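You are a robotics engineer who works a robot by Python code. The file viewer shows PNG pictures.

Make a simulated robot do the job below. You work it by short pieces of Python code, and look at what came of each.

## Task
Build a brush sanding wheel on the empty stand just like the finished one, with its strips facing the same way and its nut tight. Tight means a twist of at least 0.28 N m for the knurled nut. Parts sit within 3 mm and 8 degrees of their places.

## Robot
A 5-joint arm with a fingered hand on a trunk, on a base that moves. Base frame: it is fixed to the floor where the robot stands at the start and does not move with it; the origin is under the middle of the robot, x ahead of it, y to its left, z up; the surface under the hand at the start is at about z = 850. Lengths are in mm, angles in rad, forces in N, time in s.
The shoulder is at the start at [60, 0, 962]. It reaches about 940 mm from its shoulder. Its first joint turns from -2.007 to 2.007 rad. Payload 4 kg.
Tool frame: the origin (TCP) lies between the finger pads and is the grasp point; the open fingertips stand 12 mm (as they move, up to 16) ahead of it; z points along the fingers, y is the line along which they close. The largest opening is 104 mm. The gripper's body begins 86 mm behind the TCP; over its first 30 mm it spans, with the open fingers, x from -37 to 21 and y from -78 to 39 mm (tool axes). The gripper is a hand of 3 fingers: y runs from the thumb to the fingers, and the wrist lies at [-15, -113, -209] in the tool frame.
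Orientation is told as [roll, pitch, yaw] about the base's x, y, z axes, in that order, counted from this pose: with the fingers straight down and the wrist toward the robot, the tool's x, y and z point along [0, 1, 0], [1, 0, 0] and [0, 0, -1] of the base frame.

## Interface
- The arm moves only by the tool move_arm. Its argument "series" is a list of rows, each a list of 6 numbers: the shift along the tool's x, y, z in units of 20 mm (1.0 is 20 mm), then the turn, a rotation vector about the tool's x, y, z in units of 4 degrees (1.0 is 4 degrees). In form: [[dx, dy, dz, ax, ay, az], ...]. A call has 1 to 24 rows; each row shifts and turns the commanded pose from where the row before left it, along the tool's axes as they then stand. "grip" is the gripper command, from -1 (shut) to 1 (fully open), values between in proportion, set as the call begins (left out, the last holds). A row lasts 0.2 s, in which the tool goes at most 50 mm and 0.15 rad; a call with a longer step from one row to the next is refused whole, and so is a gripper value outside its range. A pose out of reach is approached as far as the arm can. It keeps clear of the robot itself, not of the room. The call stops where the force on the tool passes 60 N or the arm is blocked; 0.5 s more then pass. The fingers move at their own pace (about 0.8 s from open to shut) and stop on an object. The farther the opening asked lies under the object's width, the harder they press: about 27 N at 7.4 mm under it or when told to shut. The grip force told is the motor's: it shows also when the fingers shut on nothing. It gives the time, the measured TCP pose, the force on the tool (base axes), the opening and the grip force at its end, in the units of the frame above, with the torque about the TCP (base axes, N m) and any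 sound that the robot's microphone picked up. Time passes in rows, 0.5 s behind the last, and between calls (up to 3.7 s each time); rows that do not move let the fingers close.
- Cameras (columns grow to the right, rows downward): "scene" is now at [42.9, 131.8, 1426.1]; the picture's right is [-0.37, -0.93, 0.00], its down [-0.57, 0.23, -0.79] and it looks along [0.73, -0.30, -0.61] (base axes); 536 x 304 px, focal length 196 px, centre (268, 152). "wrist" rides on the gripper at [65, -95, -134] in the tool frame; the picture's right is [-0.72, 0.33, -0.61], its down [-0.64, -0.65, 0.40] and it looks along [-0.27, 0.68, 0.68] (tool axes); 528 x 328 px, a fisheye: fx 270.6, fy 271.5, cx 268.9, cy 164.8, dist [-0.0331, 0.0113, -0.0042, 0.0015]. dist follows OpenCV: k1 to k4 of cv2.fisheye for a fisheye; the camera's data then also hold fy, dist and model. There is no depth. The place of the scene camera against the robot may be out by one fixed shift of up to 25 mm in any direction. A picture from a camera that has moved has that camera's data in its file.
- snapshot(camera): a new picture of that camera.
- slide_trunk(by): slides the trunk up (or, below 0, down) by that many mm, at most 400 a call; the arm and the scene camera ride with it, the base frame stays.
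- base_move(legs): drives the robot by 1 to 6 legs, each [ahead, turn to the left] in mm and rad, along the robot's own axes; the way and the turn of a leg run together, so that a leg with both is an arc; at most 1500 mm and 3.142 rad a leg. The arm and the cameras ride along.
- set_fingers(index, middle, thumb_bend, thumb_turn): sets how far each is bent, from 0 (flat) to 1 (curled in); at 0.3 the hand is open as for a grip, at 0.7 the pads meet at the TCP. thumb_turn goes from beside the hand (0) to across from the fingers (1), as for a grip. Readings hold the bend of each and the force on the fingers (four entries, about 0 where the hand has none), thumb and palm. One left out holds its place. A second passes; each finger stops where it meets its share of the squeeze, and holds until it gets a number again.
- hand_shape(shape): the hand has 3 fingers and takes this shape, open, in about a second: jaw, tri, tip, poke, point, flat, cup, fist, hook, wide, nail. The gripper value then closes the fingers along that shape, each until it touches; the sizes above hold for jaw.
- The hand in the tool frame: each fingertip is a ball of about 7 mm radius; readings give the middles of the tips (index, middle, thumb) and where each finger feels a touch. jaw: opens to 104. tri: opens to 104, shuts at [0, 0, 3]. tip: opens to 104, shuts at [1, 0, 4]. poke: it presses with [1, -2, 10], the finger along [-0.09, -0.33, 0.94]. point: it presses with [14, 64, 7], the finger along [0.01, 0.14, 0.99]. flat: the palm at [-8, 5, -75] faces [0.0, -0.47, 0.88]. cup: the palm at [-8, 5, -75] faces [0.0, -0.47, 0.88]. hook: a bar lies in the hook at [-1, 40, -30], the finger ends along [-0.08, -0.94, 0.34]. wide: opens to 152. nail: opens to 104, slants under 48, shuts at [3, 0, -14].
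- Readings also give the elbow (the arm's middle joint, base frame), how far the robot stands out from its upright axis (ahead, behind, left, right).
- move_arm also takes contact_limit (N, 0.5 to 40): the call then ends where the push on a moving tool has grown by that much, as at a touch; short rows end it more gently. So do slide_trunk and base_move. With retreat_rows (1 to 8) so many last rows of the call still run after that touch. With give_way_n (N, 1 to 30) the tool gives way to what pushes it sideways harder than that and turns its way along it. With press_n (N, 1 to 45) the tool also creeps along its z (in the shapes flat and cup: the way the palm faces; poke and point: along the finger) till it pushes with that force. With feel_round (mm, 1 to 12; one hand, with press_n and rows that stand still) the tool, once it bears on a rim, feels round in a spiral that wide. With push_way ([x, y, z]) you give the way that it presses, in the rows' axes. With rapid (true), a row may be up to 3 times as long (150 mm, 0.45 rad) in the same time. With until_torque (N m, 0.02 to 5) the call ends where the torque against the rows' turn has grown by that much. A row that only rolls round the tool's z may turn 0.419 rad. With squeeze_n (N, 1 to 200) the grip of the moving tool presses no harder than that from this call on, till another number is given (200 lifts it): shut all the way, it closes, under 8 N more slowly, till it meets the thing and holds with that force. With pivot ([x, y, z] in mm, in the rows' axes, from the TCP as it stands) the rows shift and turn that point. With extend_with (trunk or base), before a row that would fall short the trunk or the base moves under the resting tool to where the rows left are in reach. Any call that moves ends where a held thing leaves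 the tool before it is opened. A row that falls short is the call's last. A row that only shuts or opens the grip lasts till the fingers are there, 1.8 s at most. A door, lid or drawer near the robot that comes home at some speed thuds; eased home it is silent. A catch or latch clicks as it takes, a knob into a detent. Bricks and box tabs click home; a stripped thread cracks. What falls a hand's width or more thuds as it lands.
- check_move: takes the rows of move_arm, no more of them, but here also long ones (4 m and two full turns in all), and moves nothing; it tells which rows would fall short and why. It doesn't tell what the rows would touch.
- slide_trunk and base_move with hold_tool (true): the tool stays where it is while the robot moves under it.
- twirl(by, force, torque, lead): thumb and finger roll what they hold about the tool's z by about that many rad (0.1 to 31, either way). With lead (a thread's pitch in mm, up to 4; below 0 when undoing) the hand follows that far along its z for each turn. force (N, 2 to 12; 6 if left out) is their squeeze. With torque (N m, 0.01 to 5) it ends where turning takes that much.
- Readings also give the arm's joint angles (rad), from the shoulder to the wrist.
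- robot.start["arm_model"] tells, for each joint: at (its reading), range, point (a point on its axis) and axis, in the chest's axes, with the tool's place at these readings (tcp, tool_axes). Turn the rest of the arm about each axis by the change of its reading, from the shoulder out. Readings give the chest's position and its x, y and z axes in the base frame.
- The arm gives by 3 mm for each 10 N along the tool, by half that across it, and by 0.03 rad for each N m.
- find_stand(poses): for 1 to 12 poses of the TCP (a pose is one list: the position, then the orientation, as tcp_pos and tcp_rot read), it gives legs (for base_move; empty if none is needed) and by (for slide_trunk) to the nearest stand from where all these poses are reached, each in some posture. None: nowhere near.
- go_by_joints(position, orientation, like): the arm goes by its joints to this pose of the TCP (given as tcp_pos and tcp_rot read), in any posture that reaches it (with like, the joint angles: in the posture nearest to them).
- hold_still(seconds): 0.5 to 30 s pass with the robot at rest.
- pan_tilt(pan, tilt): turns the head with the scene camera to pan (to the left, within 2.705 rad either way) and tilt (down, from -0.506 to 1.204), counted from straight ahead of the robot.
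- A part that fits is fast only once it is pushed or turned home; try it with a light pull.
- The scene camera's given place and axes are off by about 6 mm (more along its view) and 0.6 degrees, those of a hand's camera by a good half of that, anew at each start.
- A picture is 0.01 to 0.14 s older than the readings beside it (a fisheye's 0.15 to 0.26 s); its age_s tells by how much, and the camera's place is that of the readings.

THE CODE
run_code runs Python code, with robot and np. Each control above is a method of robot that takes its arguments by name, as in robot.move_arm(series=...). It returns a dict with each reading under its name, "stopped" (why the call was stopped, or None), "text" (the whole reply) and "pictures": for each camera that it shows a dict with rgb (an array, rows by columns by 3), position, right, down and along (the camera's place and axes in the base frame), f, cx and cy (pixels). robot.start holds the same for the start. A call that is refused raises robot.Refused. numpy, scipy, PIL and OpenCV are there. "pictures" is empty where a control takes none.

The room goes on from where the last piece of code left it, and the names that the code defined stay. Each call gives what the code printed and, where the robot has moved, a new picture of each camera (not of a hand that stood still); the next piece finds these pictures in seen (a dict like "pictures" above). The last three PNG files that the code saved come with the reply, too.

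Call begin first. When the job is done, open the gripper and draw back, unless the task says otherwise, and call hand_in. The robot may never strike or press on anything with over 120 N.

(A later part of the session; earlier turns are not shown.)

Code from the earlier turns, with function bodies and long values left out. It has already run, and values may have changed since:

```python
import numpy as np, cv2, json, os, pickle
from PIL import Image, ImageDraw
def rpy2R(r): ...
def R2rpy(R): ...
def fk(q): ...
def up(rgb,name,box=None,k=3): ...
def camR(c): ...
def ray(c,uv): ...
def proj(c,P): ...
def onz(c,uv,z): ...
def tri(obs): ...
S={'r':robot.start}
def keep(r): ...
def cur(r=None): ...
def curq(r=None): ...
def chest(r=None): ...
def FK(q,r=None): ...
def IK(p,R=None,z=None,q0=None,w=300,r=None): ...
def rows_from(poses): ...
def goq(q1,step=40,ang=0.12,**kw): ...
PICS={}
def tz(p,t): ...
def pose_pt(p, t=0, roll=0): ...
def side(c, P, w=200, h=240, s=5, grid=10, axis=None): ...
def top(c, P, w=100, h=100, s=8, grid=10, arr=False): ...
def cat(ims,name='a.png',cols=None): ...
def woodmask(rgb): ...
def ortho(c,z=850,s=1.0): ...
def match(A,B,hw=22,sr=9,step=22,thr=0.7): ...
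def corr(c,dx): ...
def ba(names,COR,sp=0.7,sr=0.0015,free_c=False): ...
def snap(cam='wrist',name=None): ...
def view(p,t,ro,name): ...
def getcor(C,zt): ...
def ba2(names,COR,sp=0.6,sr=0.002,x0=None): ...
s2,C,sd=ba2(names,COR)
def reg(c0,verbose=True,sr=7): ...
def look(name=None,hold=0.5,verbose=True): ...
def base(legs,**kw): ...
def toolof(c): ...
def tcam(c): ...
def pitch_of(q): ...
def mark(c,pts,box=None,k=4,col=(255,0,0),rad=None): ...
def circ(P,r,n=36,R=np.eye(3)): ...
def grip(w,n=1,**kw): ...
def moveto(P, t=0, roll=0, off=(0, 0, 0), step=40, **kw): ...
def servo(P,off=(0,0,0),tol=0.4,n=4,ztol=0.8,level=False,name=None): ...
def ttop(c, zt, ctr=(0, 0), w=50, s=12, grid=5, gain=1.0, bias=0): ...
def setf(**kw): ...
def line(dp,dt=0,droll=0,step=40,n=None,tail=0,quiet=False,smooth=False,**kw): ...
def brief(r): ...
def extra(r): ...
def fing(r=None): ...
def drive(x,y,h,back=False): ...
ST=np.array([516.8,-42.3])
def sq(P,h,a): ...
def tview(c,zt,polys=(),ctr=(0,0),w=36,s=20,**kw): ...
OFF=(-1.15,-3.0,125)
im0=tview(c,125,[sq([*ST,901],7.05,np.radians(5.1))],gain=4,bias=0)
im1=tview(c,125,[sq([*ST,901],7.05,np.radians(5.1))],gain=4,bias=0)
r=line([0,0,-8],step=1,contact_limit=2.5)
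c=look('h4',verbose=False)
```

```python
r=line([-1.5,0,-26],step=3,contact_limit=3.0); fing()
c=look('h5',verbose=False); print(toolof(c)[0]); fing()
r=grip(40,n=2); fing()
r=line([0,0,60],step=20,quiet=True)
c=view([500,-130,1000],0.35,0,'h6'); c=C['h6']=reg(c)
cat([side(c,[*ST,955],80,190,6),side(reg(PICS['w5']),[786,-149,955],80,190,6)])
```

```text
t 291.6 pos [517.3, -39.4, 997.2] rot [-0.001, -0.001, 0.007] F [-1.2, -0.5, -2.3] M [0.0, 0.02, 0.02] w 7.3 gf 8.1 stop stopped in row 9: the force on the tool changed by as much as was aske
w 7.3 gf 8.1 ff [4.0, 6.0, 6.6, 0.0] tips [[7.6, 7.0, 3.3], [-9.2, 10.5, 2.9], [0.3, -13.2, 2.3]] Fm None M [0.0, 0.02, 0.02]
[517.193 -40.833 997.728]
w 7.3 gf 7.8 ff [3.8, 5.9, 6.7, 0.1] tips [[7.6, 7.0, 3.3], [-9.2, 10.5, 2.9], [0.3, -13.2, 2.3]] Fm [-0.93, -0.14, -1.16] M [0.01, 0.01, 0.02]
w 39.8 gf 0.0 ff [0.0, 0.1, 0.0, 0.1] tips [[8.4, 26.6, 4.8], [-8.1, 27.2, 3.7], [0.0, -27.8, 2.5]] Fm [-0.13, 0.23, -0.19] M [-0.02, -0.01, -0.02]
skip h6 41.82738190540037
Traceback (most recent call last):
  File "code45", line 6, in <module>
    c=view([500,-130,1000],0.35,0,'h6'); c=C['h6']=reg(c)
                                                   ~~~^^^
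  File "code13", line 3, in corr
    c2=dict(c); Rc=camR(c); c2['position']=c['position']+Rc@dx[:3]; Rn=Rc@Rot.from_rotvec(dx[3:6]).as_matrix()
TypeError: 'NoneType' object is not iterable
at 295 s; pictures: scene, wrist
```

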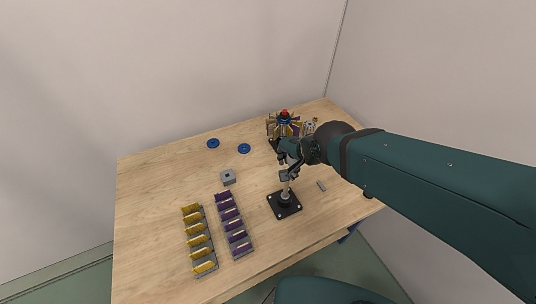

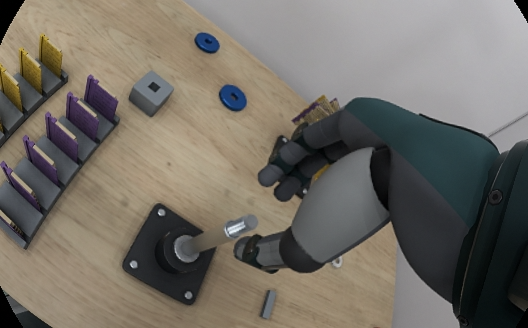

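```python
c1=look('h6')
r=moveto([540,-130,1070],0.0,step=25,smooth=True)
c2=look('h7')
r=moveto([590,-90,1075],-0.3,step=25,smooth=True)
c3=look('h8')
cat([top(c,[*ST,1033],30,30,16,5) for c in (c1,c2,c3)]+[top(c,[*ST,907],40,40,12,5) for c in (c1,c2,c3)],'a.png',3)
cat([side(c,[*ST,960],60,170,6) for c in (c1,c2)],'b.png')
```

```text
reg n 222 dx [ 0.741  0.484 -1.159  0.102  0.077  0.061] med 0.06593143394553636
t 296.7 pos [541.2, -128.7, 1070.3] rot [-0.001, 0.007, -0.203] F [-0.9, 0.3, 0.3] M [0.01, 0.03, 0.03] w 39.8 gf 0.0 stop 
reg n 314 dx [-1.52  -0.436 -0.568  0.029 -0.145 -0.009] med 0.06017226869613524
t 298.6 pos [589.9, -88.1, 1076.0] rot [0.001, 0.299, -0.101] F [-0.3, 1.0, -0.1] M [0.0, 0.03, -0.03] w 39.8 gf 0.1 stop 
reg n 403 dx [-0.538  0.597 -0.868  0.205 -0.011  0.138] med 0.058376159030551385
at 299 s; pictures: scene, wrist, a.png, b.png
```

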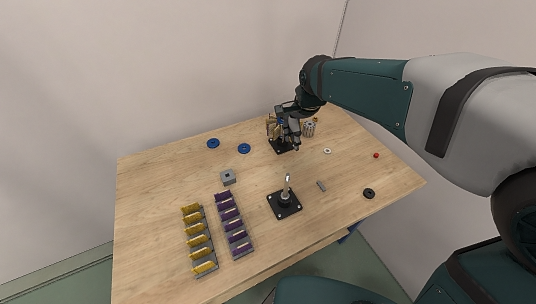

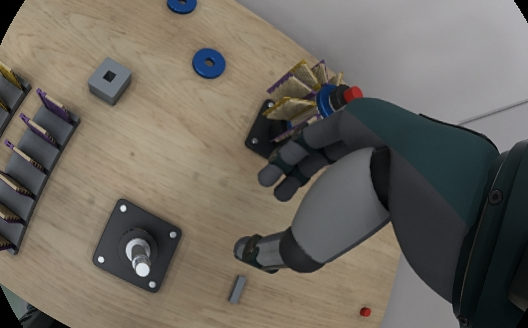

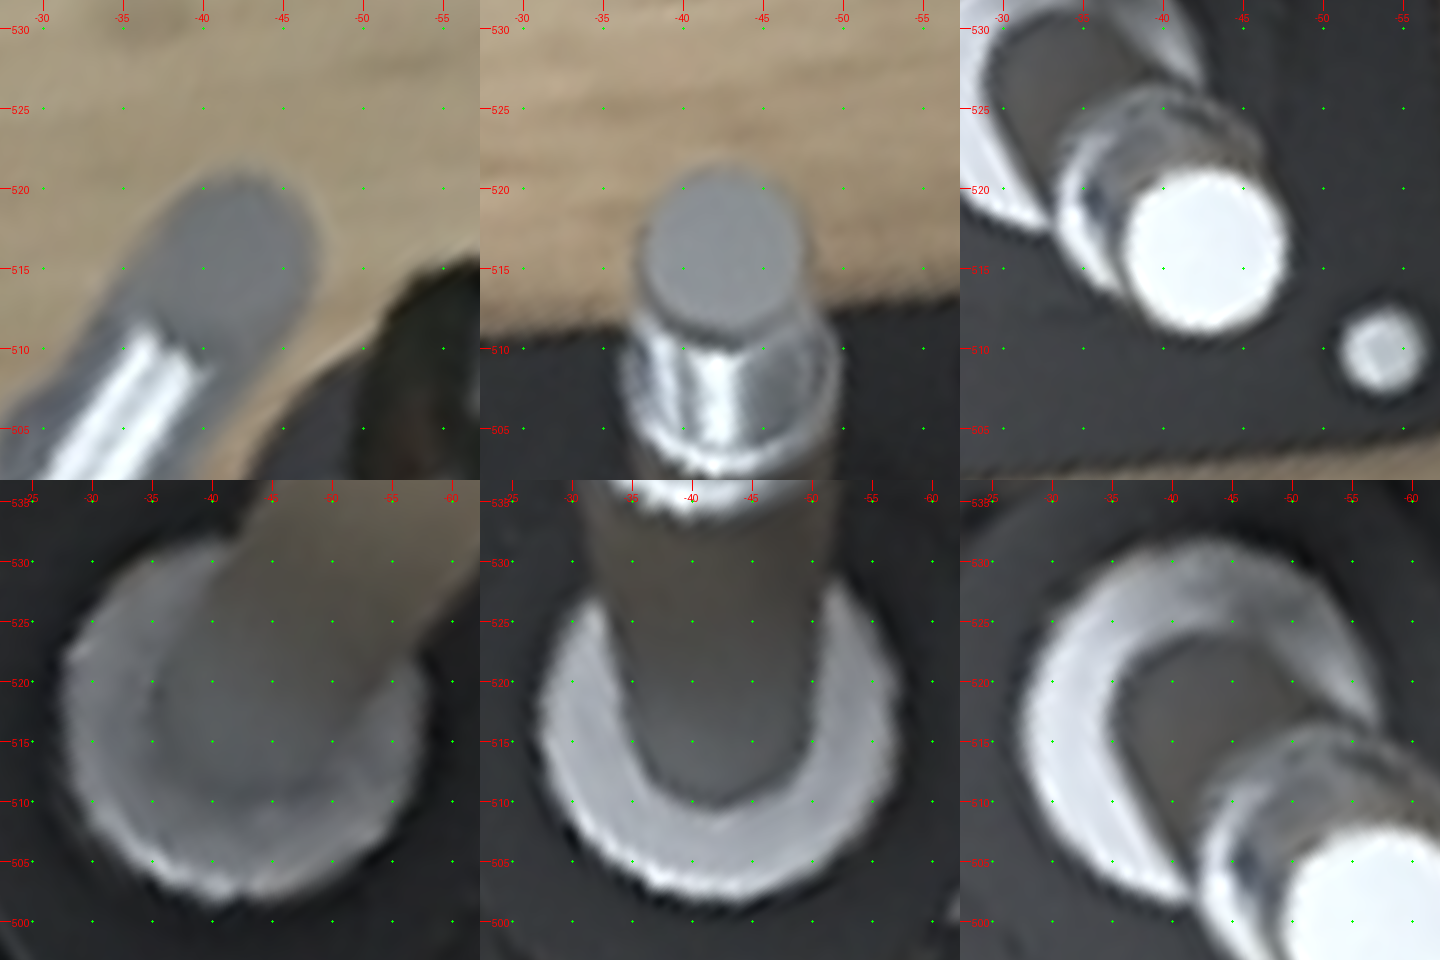

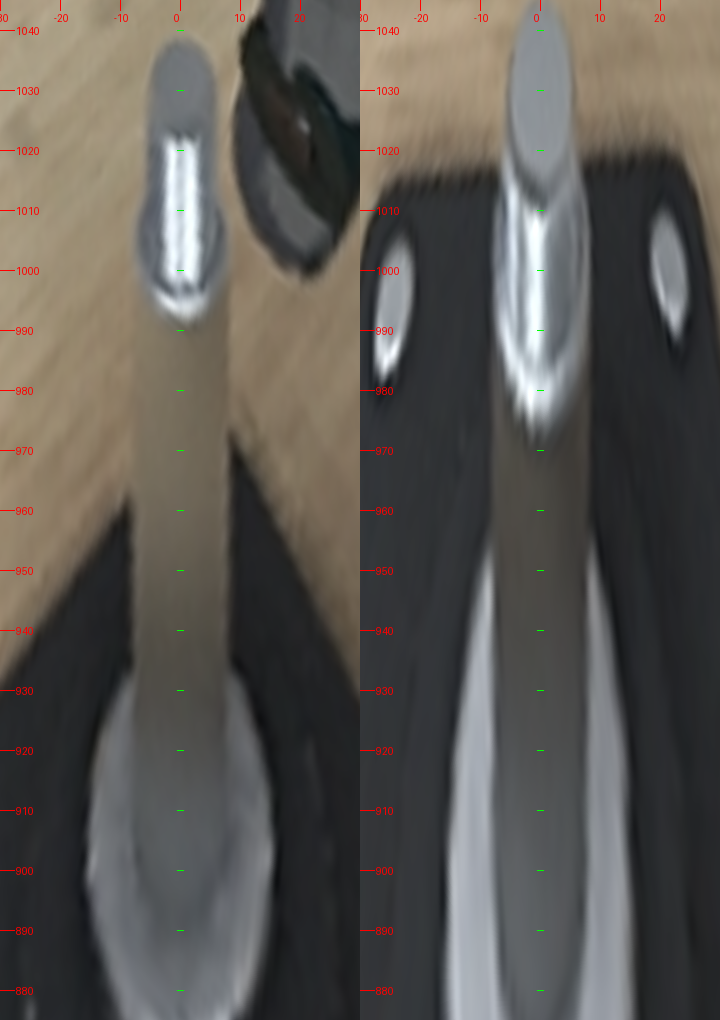

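```python
AX=np.array([516.3,-42.5])
r=moveto([640,-260,1090],0,step=30,smooth=True,quiet=True)
r=base([[0,0.147],[27,0]],contact_limit=None) if False else base([[0,0.147],[27,0]]); extra(r)
for z in (863,900,960,1000):
    q,e=pose_pt([887,-369,z]); print(z,q,e)
r=moveto([800,-340,1040],0,step=25,smooth=True)
c1=look('sp0')
r=moveto([860,-375,980],0,step=25,smooth=True)
c2=look('sp1')
cat([top(c,[887,-369,865],44,44,12,5) for c in (c1,c2,C['d8'])]+[top(c,[807.5,-289.5,914],66,66,8,5) for c in (c1,c2,C['d8'])],'a.png',3)
```

```text
[104.4, -34.0, -0.449] None [104.3, -37.0, 1070.4]
863 [-0.032  1.205  0.712  0.579  0.   ] 4.906122652815113e-13
900 [-0.032  1.157  0.699  0.64   0.   ] 4.63520226853558e-13
960 [-0.032  1.109  0.62   0.766  0.   ] 8.25744898324716e-12
1000 [-0.032  1.11   0.506  0.879  0.   ] 2.7131436106455483e-12
t 306.3 pos [800.9, -339.1, 1039.7] rot [-0.001, -0.004, -0.428] F [-0.5, -0.3, -0.5] M [0.02, -0.04, -0.01] w 39.8 gf 0.0 stop 
reg n 109 dx [ 0.304 -0.189  0.385 -0.041 -0.021  0.178] med 0.06475880354500418
t 308.4 pos [860.0, -374.5, 980.5] rot [-0.002, 0.005, -0.438] F [-0.3, 0.2, 0.0] M [0.02, 0.01, -0.02] w 39.8 gf 0.1 stop 
reg n 80 dx [-0.431 -1.259 -0.1   -0.025  0.063  0.147] med 0.05851826652184399
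at 309 s; pictures: scene, wrist, a.png
```

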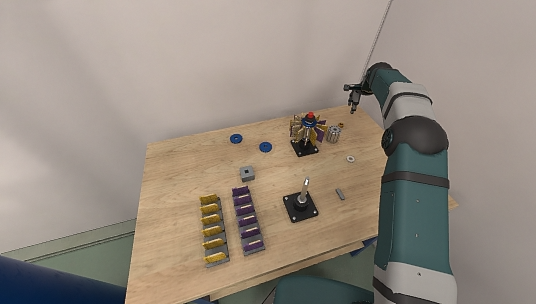

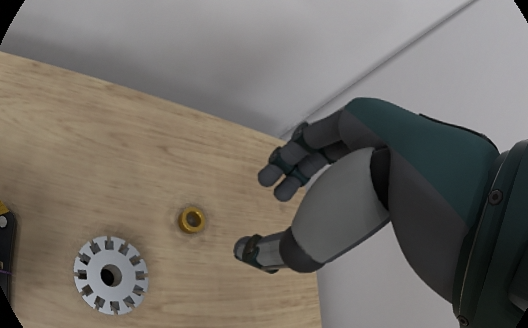

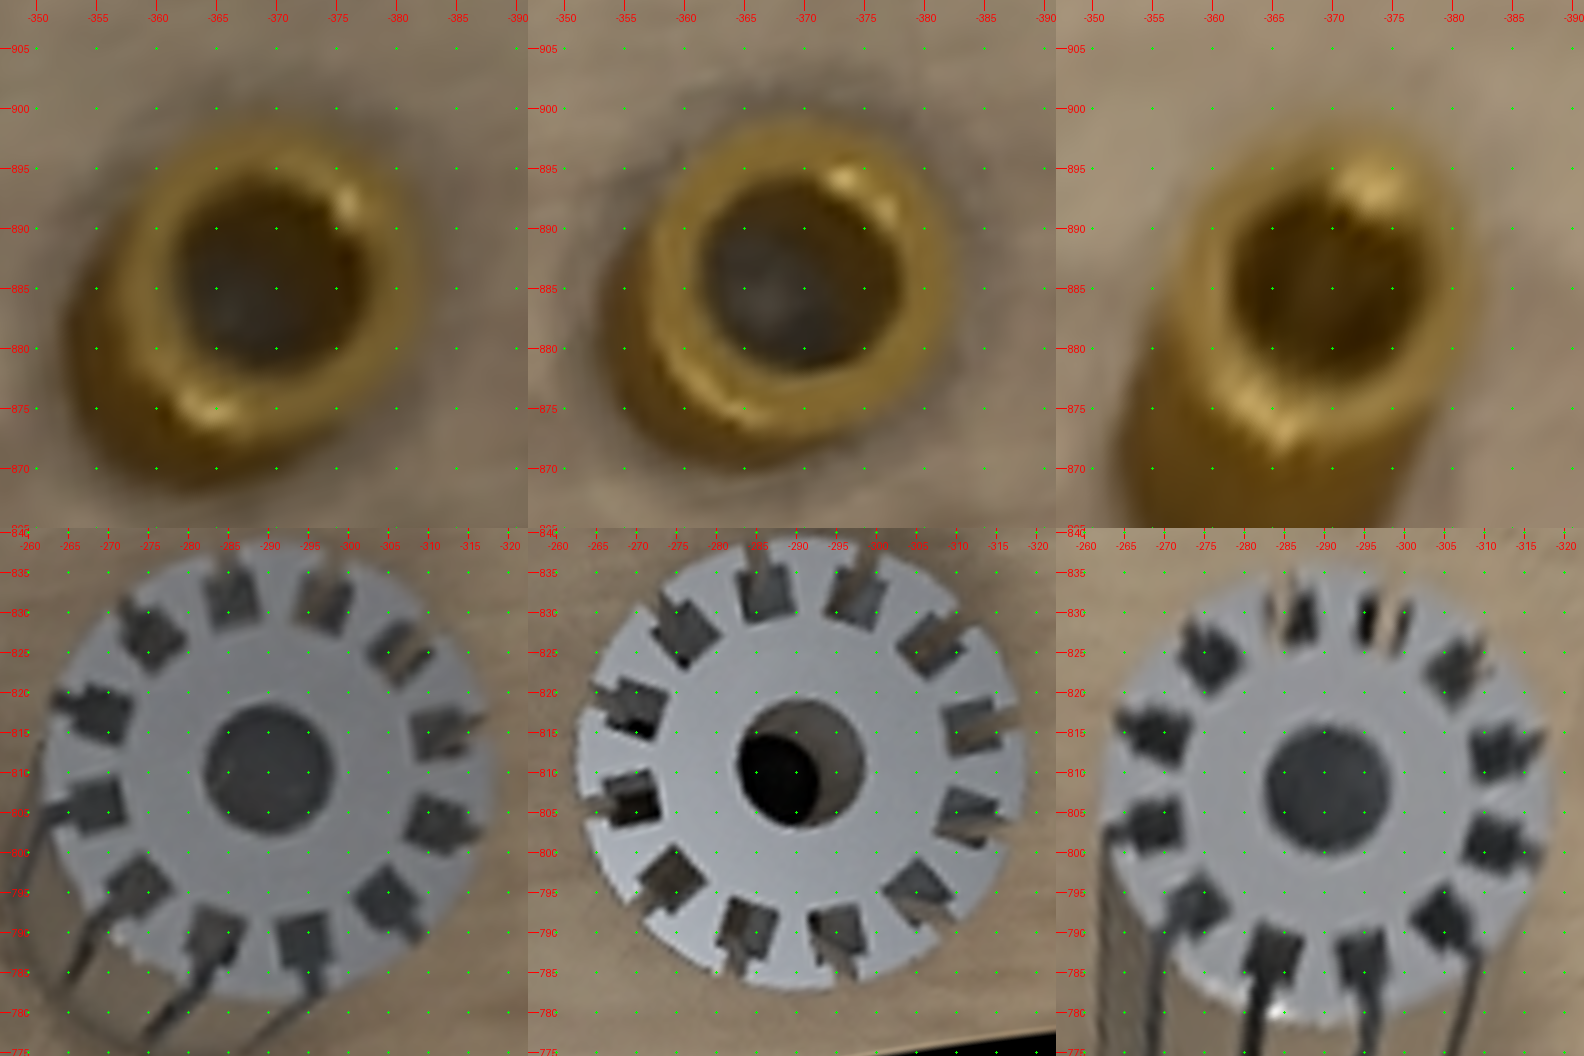

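```python
SP=np.array([886,-369.7])
r=grip(44)
r=moveto([*SP,890],0,off=(0,0.5,0),step=20,smooth=True,quiet=True)
c=servo([*SP,885],off=(0,0.5,0),tol=0.6)
r=line([0,0,-22.5],step=5,contact_limit=3)
c=servo([*SP,862.5],off=(0,0.5,0),tol=0.6,ztol=0.6,name='sp2'); fing()
im0=up(c['rgb'],None,(200,150,330,280),5)
r=grip(0,n=4,squeeze_n=8); keep(robot.hold_still(seconds=1)); fing()
c=look('sp3'); print(toolof(c)[0])
r=line([0,0,30],step=6,tail=2); fing()
c=look('sp4')
cat([im0,up(C['sp3']['rgb'],None,(200,150,330,280),5),ttop(C['sp3'],-2,w=44,s=15),ttop(c,-2,w=44,s=15)],'a.png',2)
```

```text
servo err [-0.255 -0.274  0.204] it 1 nreg 47 rpy [ 0.003  0.003 -0.425]
t 314.5 pos [884.4, -369.3, 862.3] rot [0.005, 0.002, -0.425] F [-0.1, 1.0, -0.2] M [-0.02, 0.01, 0.0] w 42.8 gf 0.0 stop 
servo err [-0.071 -0.259  0.127] it 0 nreg 47 rpy [ 0.003  0.003 -0.425]
w 42.8 gf 0.1 ff [0.0, 0.0, 0.0, 0.0] tips [[8.9, 28.8, 3.9], [-8.5, 29.2, 3.9], [0.0, -29.9, 2.6]] Fm [-0.06, -0.03, -0.03] M [-0.02, 0.0, 0.02]
w 17.6 gf 7.8 ff [3.3, 4.7, 7.9, 0.1] tips [[9.7, 16.0, 4.4], [-8.7, 17.2, 4.6], [-0.3, -16.6, 4.0]] Fm [-0.34, -0.1, 0.48] M [0.0, 0.02, -0.01]
reg n 54 dx [-0.365 -2.419  0.207  0.136  0.014  0.232] med 0.04810541476132357
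[ 885.64  -369.182  862.407]
t 320.1 pos [883.7, -370.7, 892.8] rot [0.005, 0.0, -0.425] F [-0.9, -0.6, 0.3] M [-0.02, -0.04, 0.01] w 17.6 gf 8.0 stop 
w 17.6 gf 8.0 ff [3.6, 4.7, 7.7, 0.0] tips [[9.7, 16.0, 4.4], [-8.7, 17.2, 4.6], [-0.3, -16.6, 4.0]] Fm [-0.04, 0.0, -0.38] M [-0.02, -0.04, 0.01]
reg n 56 dx [-0.149 -1.972  0.305 -0.032 -0.002  0.185] med 0.06516523729661117
at 321 s; pictures: scene, wrist, a.png
```

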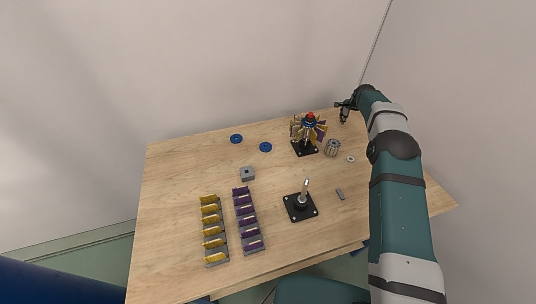

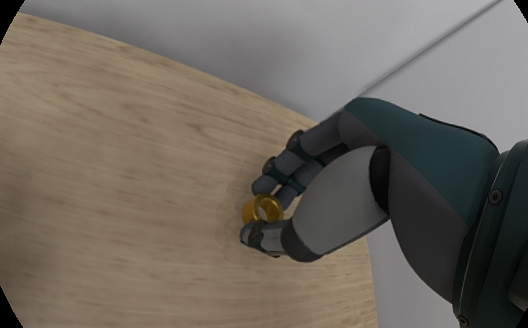

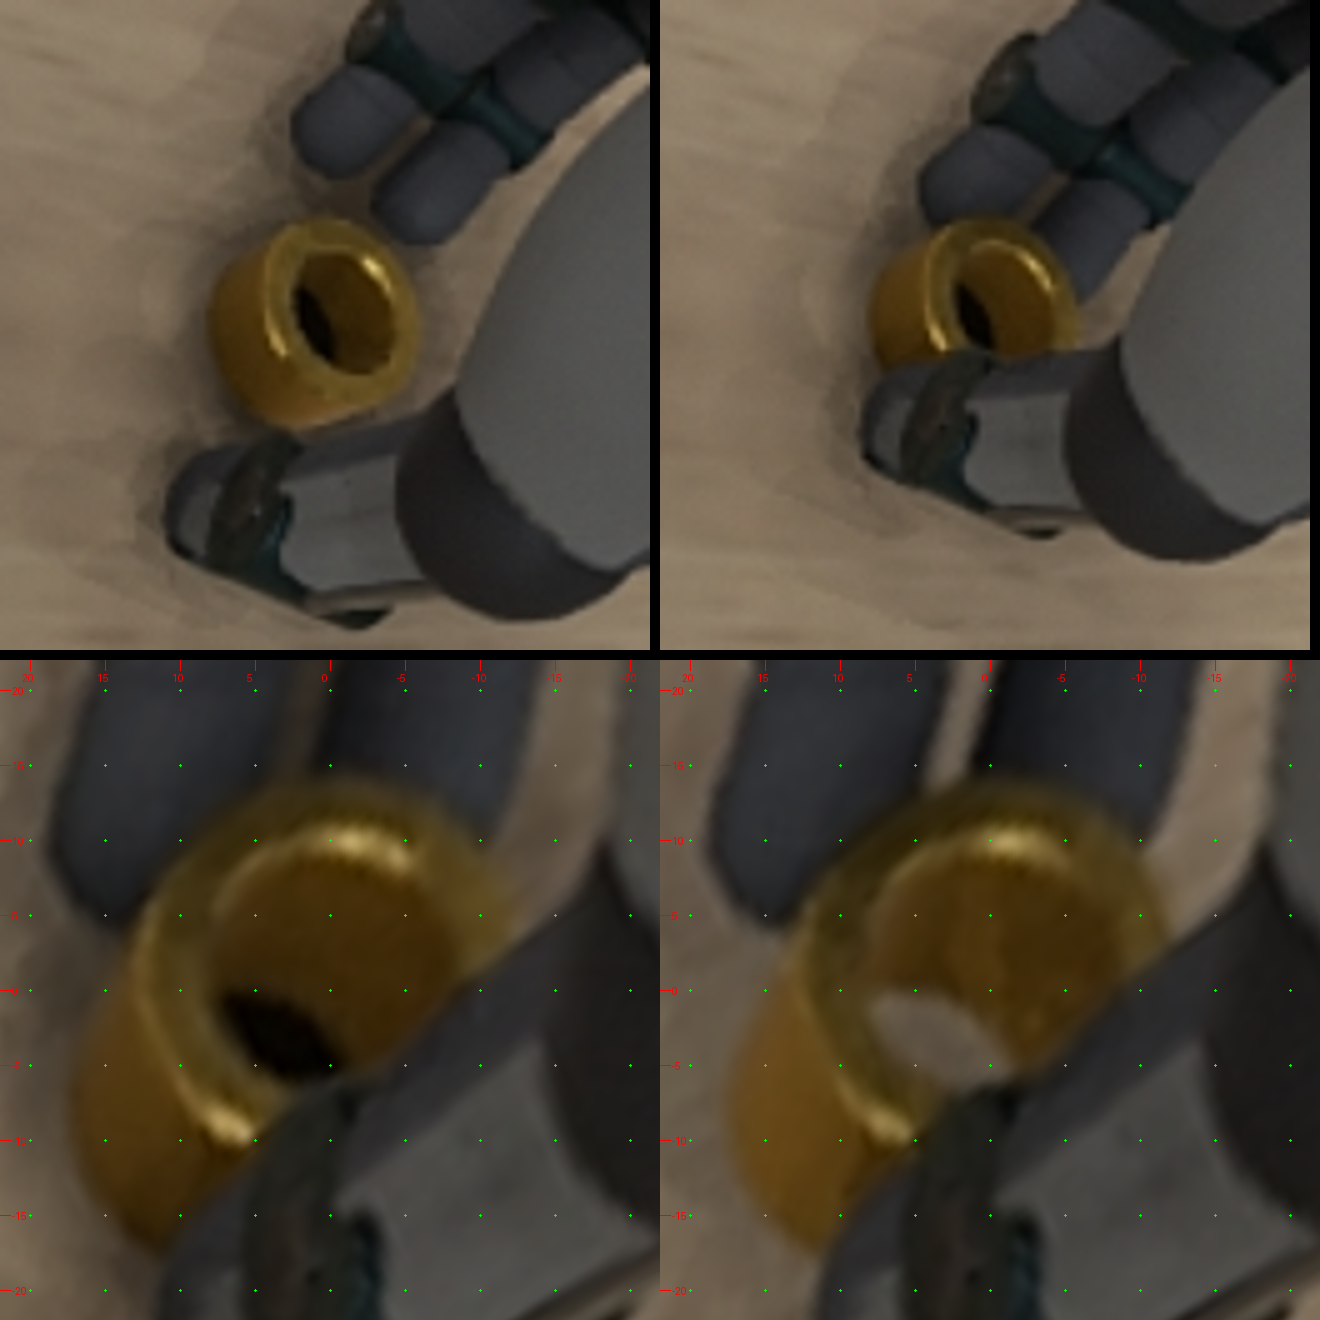

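```python
r=moveto([850,-355,980],0,step=25,smooth=True,quiet=True)
r=moveto([680,-270,1075],0,step=25,smooth=True,quiet=True)
r=base([[-70,0]]); extra(r)
OFF=(0.2,1.3,12)
r=moveto([*AX,1050],0,off=OFF,step=25,smooth=True); fing()
c=servo([*AX,1045],off=OFF,name='sp5')
r=line([0,0,-9],step=5,contact_limit=2.5)
c=servo([*AX,1036],off=OFF,name='sp6')
cat([tview(c,-2,[circ([*AX,1050],8,37)],w=44,s=16),up(c['rgb'],None,(200,160,320,280),6)])
```

```text
[40.9, -11.6, -0.449] None [41.7, -5.7, 1071.2]
t 329.7 pos [515.8, -44.8, 1060.7] rot [-0.001, -0.003, -0.065] F [-0.3, 0.3, -0.7] M [-0.03, -0.02, 0.04] w 18.4 gf 7.9 stop 
w 18.4 gf 7.9 ff [3.8, 4.7, 7.7, 0.1] tips [[8.1, 15.7, 2.6], [-9.1, 17.6, 4.1], [0.8, -18.0, 2.4]] Fm None M [-0.03, -0.02, 0.04]
servo err [ 0.26   0.201 -0.276] it 2 nreg 244 rpy [ 0.002 -0.003 -0.063]
t 333.1 pos [515.2, -42.2, 1047.9] rot [0.003, -0.002, -0.063] F [-0.1, -0.2, -0.9] M [-0.01, 0.02, -0.03] w 18.4 gf 7.8 stop 
servo err [0.293 0.135 0.174] it 0 nreg 229 rpy [ 0.002 -0.002 -0.063]
at 334 s; pictures: scene, wrist, a.png
```

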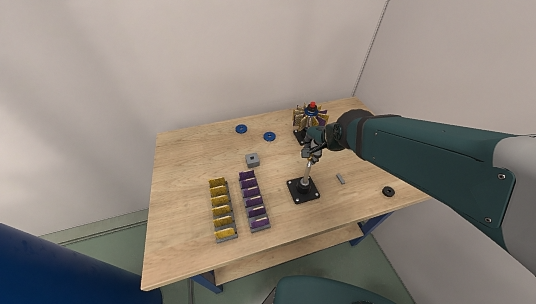

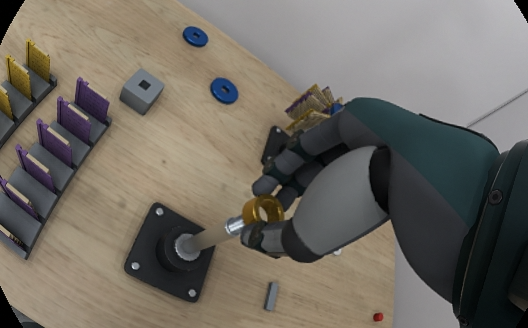

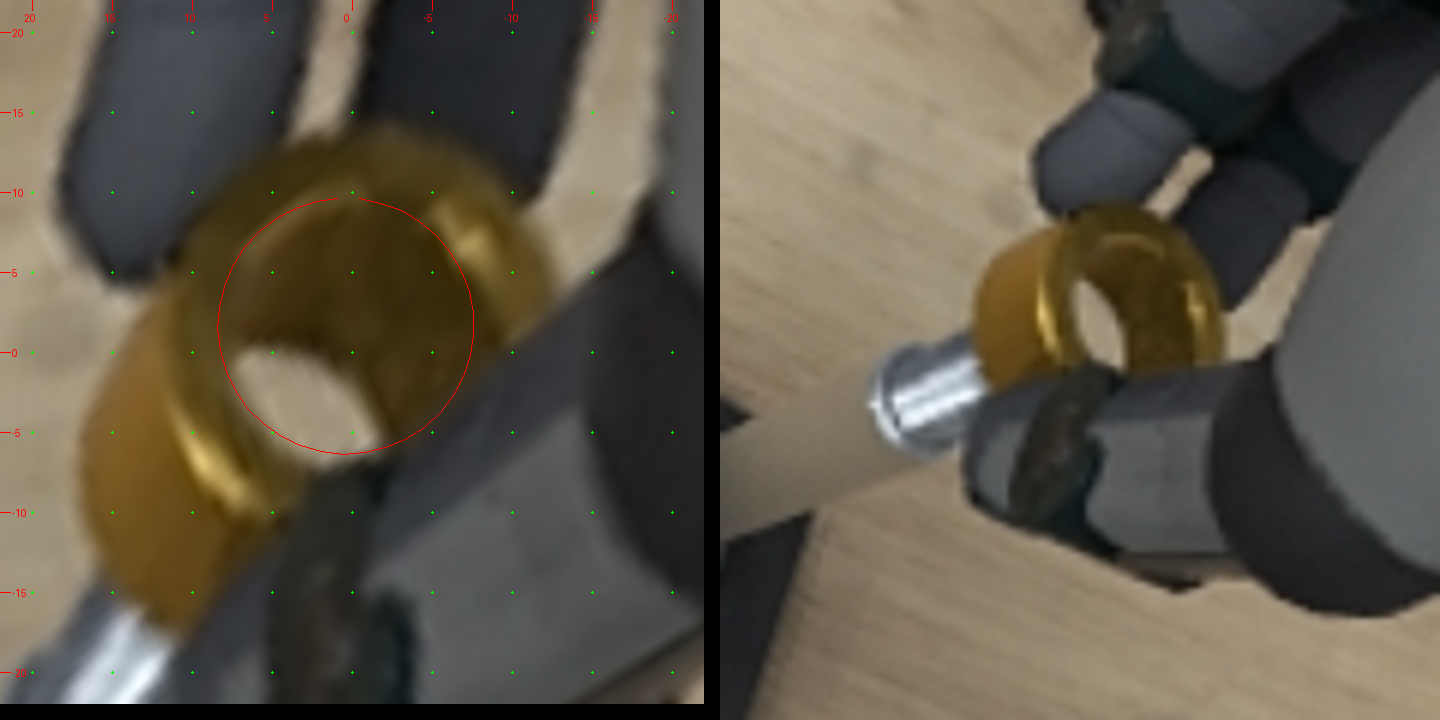

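```python
OFF=(-0.5,1.6,12)
r=line([0,0,-24],step=4,contact_limit=3)
c=servo([*AX,1011],off=OFF,name='sp7',tol=0.3)
r=line([0,0,-20],step=2,contact_limit=3,tail=0); fing()
c=look('sp8'); fing(); print(toolof(c)[0])
up(c['rgb'],'a.png',(180,140,340,280),6)
```

```text
t 335.2 pos [514.7, -41.4, 1023.6] rot [0.003, -0.002, -0.063] F [-0.2, 0.1, -0.2] M [-0.01, -0.03, 0.0] w 18.4 gf 8.4 stop 
servo err [ 0.101  0.343 -0.226] it 4 nreg 216 rpy [-0.    -0.002 -0.059]
t 342.0 pos [513.7, -42.7, 1004.4] rot [0.0, -0.002, -0.059] F [0.2, 0.1, -0.5] M [-0.04, 0.01, -0.02] w 18.4 gf 8.4 stop 
w 18.4 gf 8.4 ff [3.4, 4.8, 8.0, 0.0] tips [[9.1, 16.2, 3.5], [-9.1, 17.6, 4.1], [0.1, -16.9, 3.3]] Fm None M [-0.04, 0.01, -0.02]
reg n 196 dx [ 0.032  0.591  0.202  0.067  0.128 -0.001] med 0.06917047486874184
w 18.4 gf 8.2 ff [3.4, 4.8, 7.9, 0.1] tips [[9.1, 16.2, 3.5], [-9.1, 17.6, 4.1], [0.1, -16.9, 3.3]] Fm [-0.11, -0.14, -0.15] M [0.03, -0.04, -0.02]
[ 515.177  -42.004 1002.989]
at 343 s; pictures: scene, wrist, a.png
```

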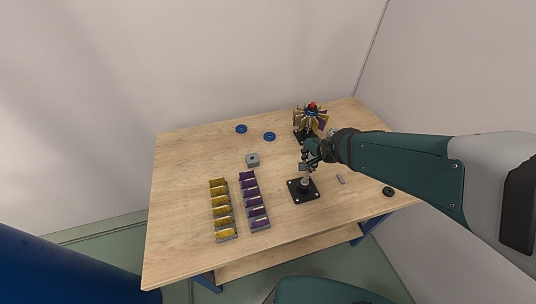

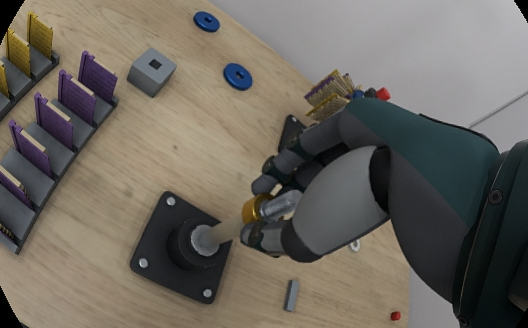

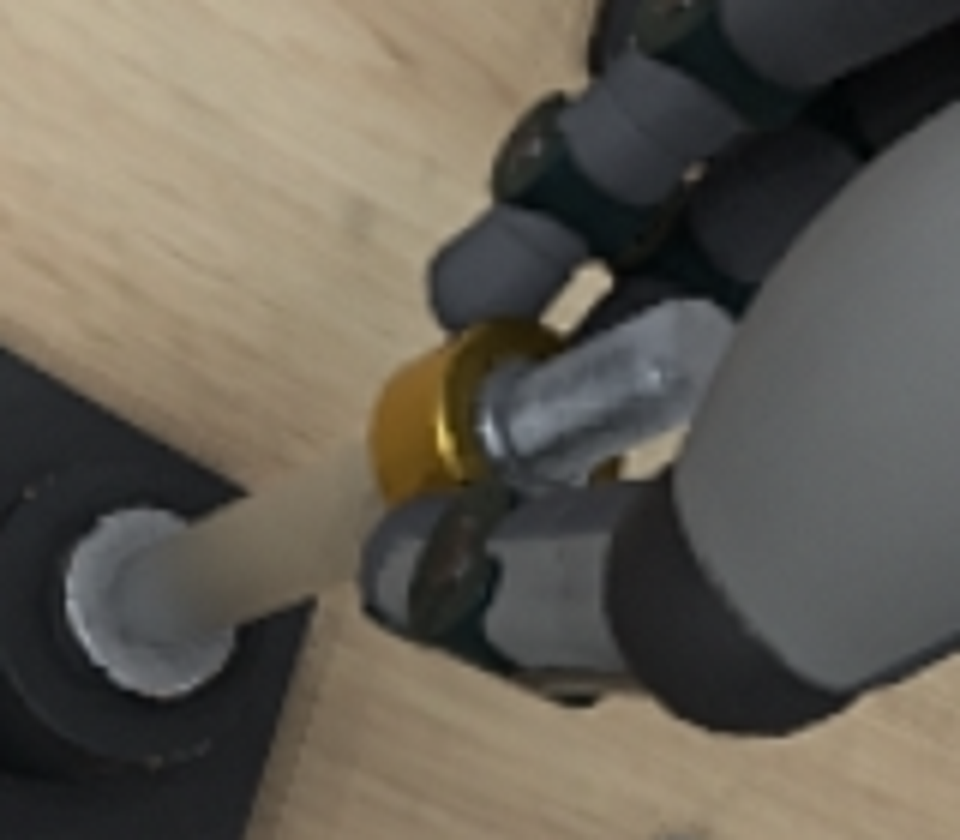

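```python
r=line([0,0,-37],step=3,contact_limit=2.5); fing()
r=grip(46,n=2); print(r['text'] if 'sound' in r['text'] else '')
c=look('sp9'); fing(); print(toolof(c)[0])
r=line([0,0,1075-toolof(c)[0][2]],step=15,contact_limit=4)
cat([side(c,[*AX,940],60,100,8),up(c['rgb'],None,(160,140,340,290),5)])
```

```text
t 345.6 pos [514.8, -41.0, 967.5] rot [0.002, -0.002, -0.059] F [0.2, -0.8, -0.2] M [0.03, -0.02, -0.01] w 18.4 gf 8.3 stop 
w 18.4 gf 8.3 ff [3.6, 5.1, 7.6, 0.0] tips [[9.1, 16.2, 3.5], [-9.1, 17.6, 4.1], [0.1, -16.9, 3.3]] Fm None M [0.03, -0.02, -0.01]

reg n 153 dx [-0.661 -0.335 -0.299  0.     0.211  0.029] med 0.05136057753620982
w 44.6 gf 0.0 ff [0.1, 0.0, 0.2, 0.0] tips [[9.2, 30.1, 4.2], [-9.6, 29.6, 4.2], [0.0, -30.7, 2.6]] Fm [-0.28, 0.03, -0.06] M [-0.01, -0.01, -0.03]
[514.667 -41.642 966.654]
t 352.3 pos [515.1, -41.5, 1073.5] rot [0.002, -0.002, -0.059] F [-0.3, -0.5, -0.3] M [-0.03, 0.03, -0.02] w 44.6 gf 0.1 stop
at 352 s; pictures: scene, wrist, a.png
```

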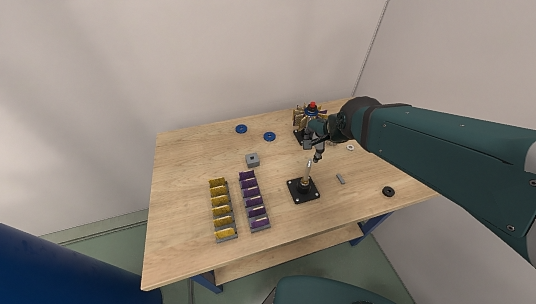

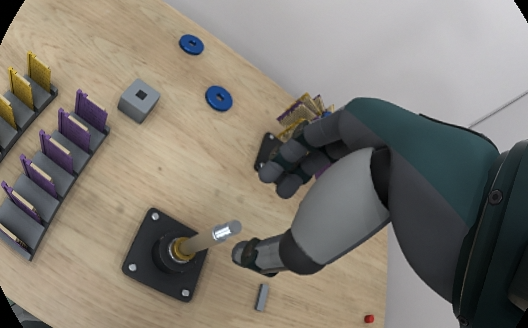

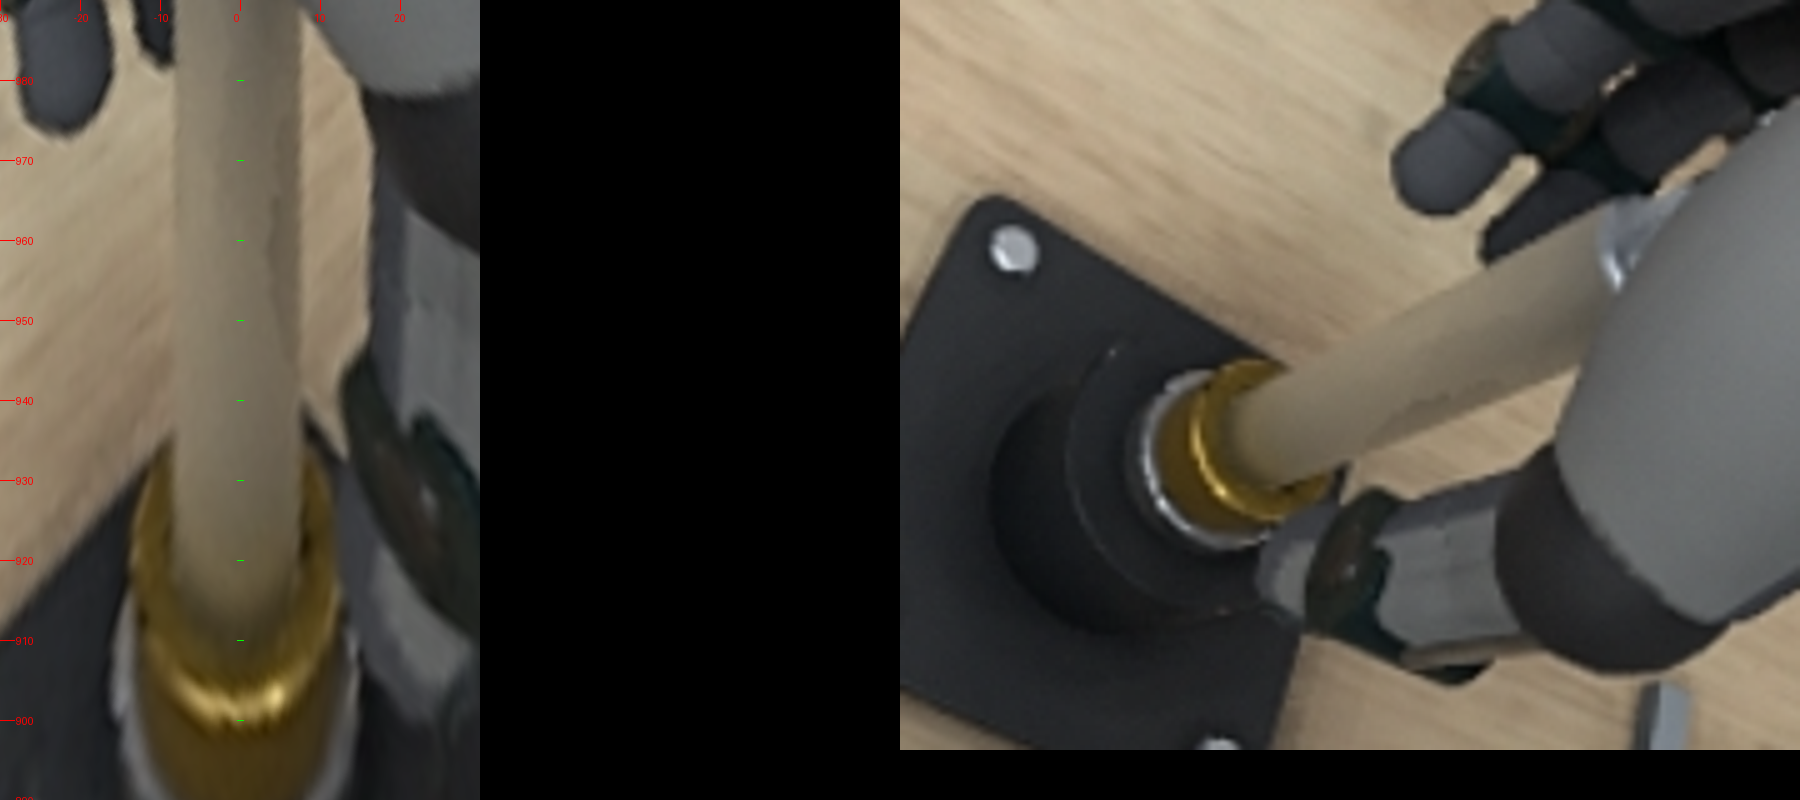

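```python
r=moveto([720,10,1070],0,step=30,smooth=True,quiet=True,grip=0.5)
r=moveto([800,0,960],0,step=25,smooth=True)
c1=look('fl0')
r=moveto([819,23.5,900],0,step=25,smooth=True)
c2=look('fl1')
cat([top(c,[819,23.5,858.6],70,70,10,5) for c in (c1,c2)]+[top(c,[899,147,858.6],70,70,10,5) for c in (c1,c2)],'a.png',2)
cat([side(c2,[819,23.5,858],70,60,12)],'b.png')
```

```text
t 357.2 pos [800.6, -1.2, 960.1] rot [-0.005, 0.001, 0.028] F [-0.5, -0.1, -1.2] M [0.0, -0.05, -0.02] w 79.2 gf 0.2 stop 
reg n 155 dx [ 0.254 -0.05   1.376  0.162 -0.012 -0.046] med 0.07009862800447307
t 359.1 pos [818.6, 23.7, 900.6] rot [0.005, -0.002, 0.051] F [0.3, 1.1, 0.1] M [-0.02, -0.01, 0.0] w 79.2 gf 0.1 stop 
reg n 88 dx [-0.407 -0.745  0.439  0.055  0.044 -0.087] med 0.06773807950990829
at 360 s; pictures: scene, wrist, a.png, b.png
```

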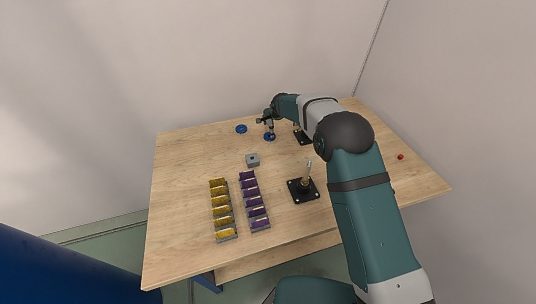

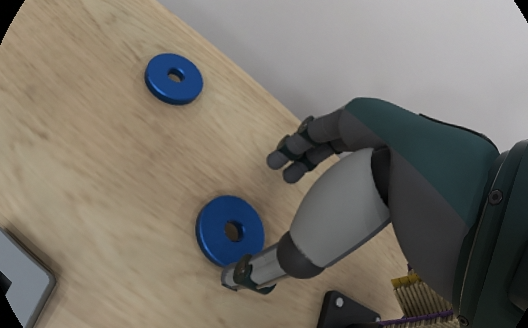

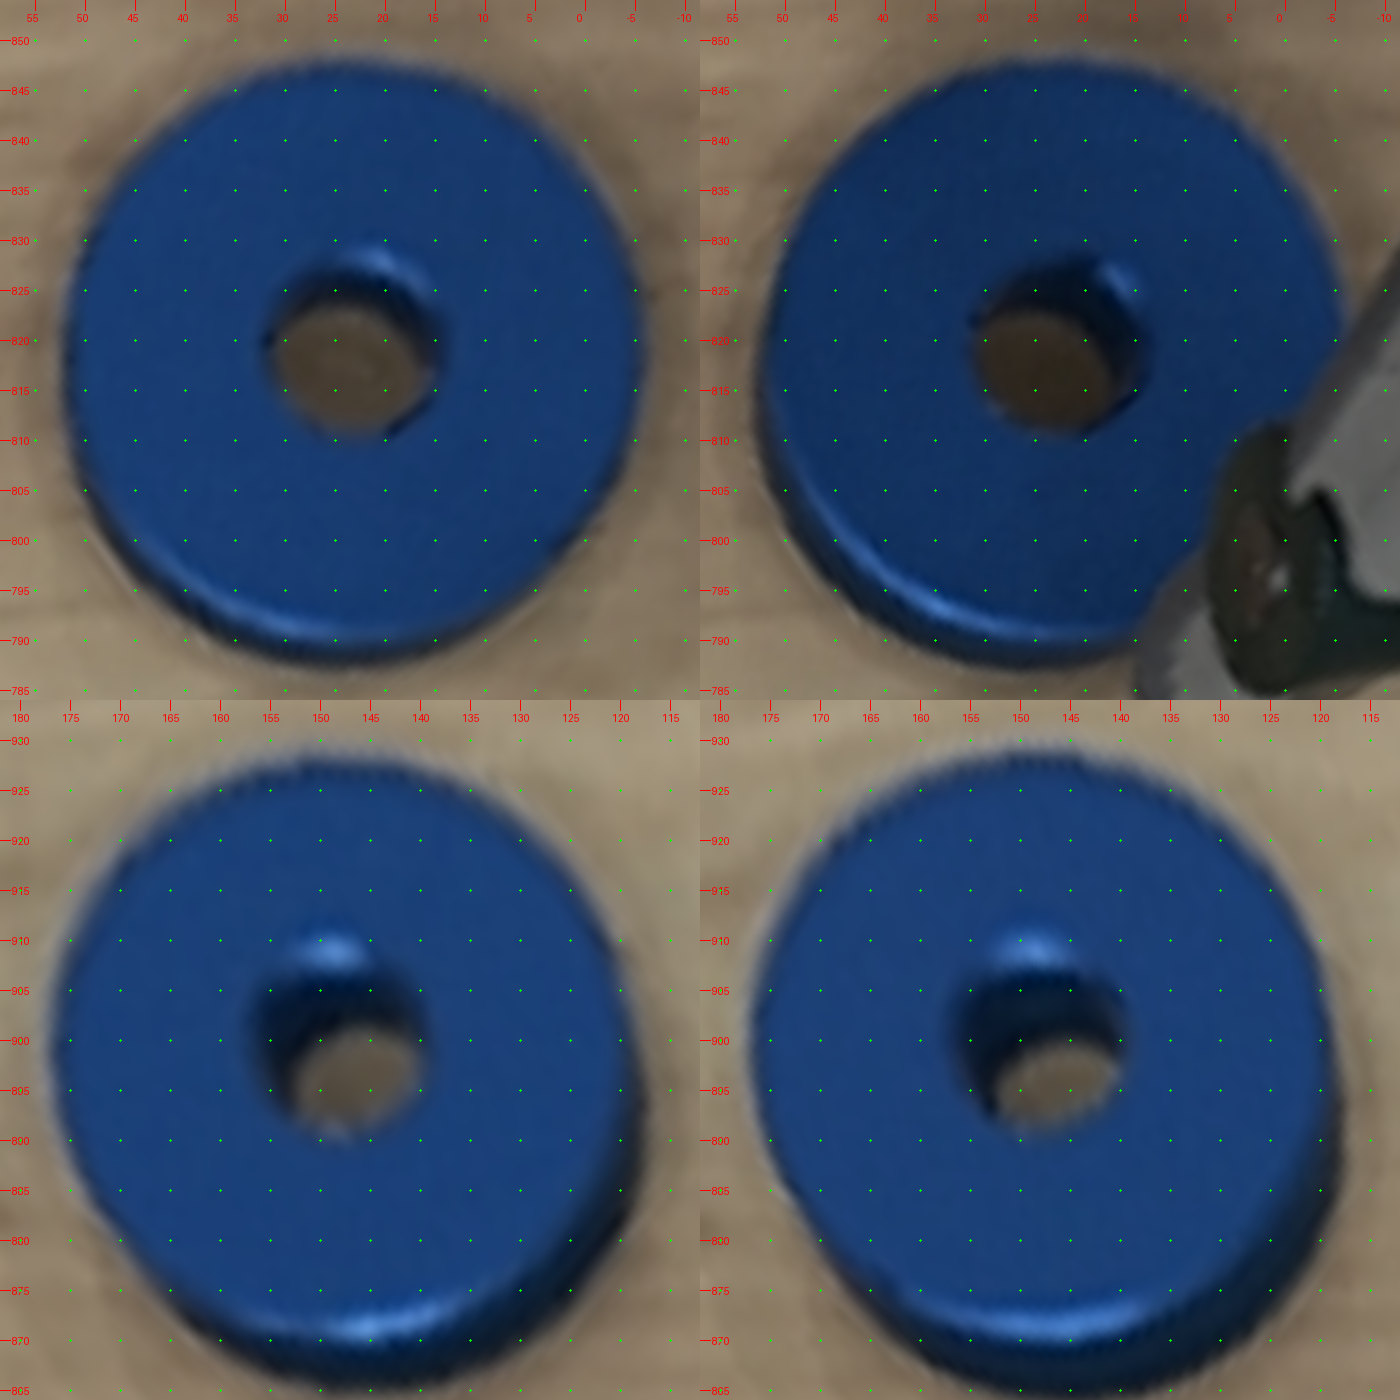

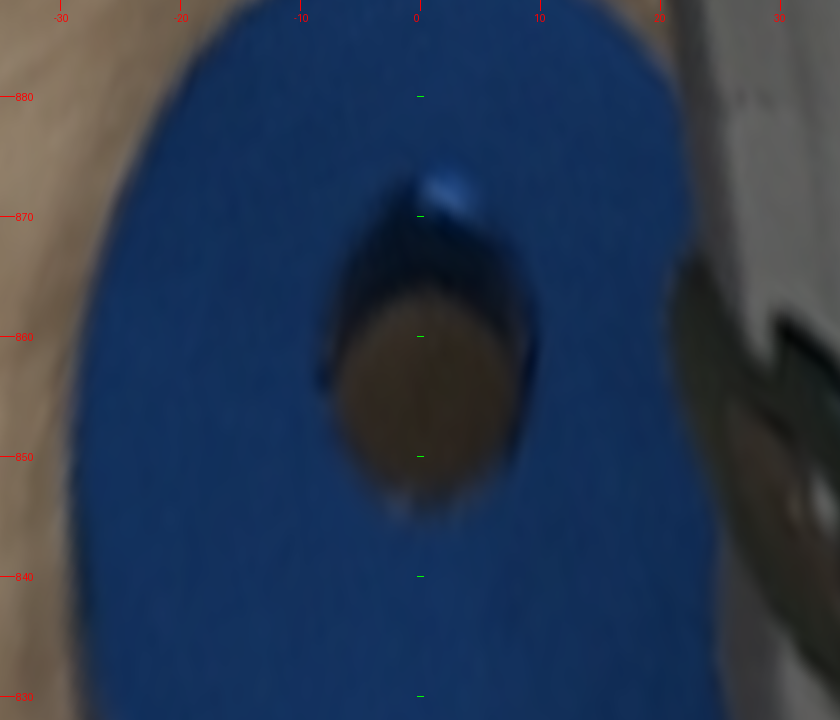

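```python
FL=np.array([819.2,23.0])
r=grip(70)
c=servo([*FL,899],off=(0,0.5,0),tol=0.6,ztol=2)
r=line([0,0,-32],step=10,quiet=True)
c=servo([*FL,866],off=(0,0.5,0),tol=0.6,ztol=1.5)
r=line([0,0,-9],step=1,contact_limit=2.5)
c=look('fl2'); print(toolof(c)[0]); fing(); print(S['r'].get('touch'))
up(c['rgb'],'a.png',(190,140,340,300),6)
```

```text
servo err [ 0.137 -0.558 -0.081] it 2 nreg 91 rpy [ 0.004 -0.     0.05 ]
servo err [-0.307 -0.232 -1.27 ] it 0 nreg 64 rpy [0.004 0.    0.05 ]
t 366.8 pos [818.8, 22.6, 862.4] rot [0.005, -0.004, 0.051] F [0.1, -0.3, 3.2] M [-0.04, -0.07, -0.03] w 70.3 gf 0.1 stop stopped in row 9: the force on the tool changed by as much as was aske
reg n 61 dx [ 1.135 -1.386  0.936 -0.013  0.167  0.168] med 0.06087548376656571
[819.078  23.249 862.549]
w 70.6 gf 0.1 ff [0.0, 1.7, 0.0, 0.1] tips [[8.0, 41.7, 3.7], [-7.6, 41.8, 3.6], [-0.2, -43.6, 3.2]] Fm [-0.48, -0.48, 1.93] M [-0.03, -0.07, -0.05]
[None, [-11.6, 42.6, 12.0], None]
at 367 s; pictures: scene, wrist, a.png
```

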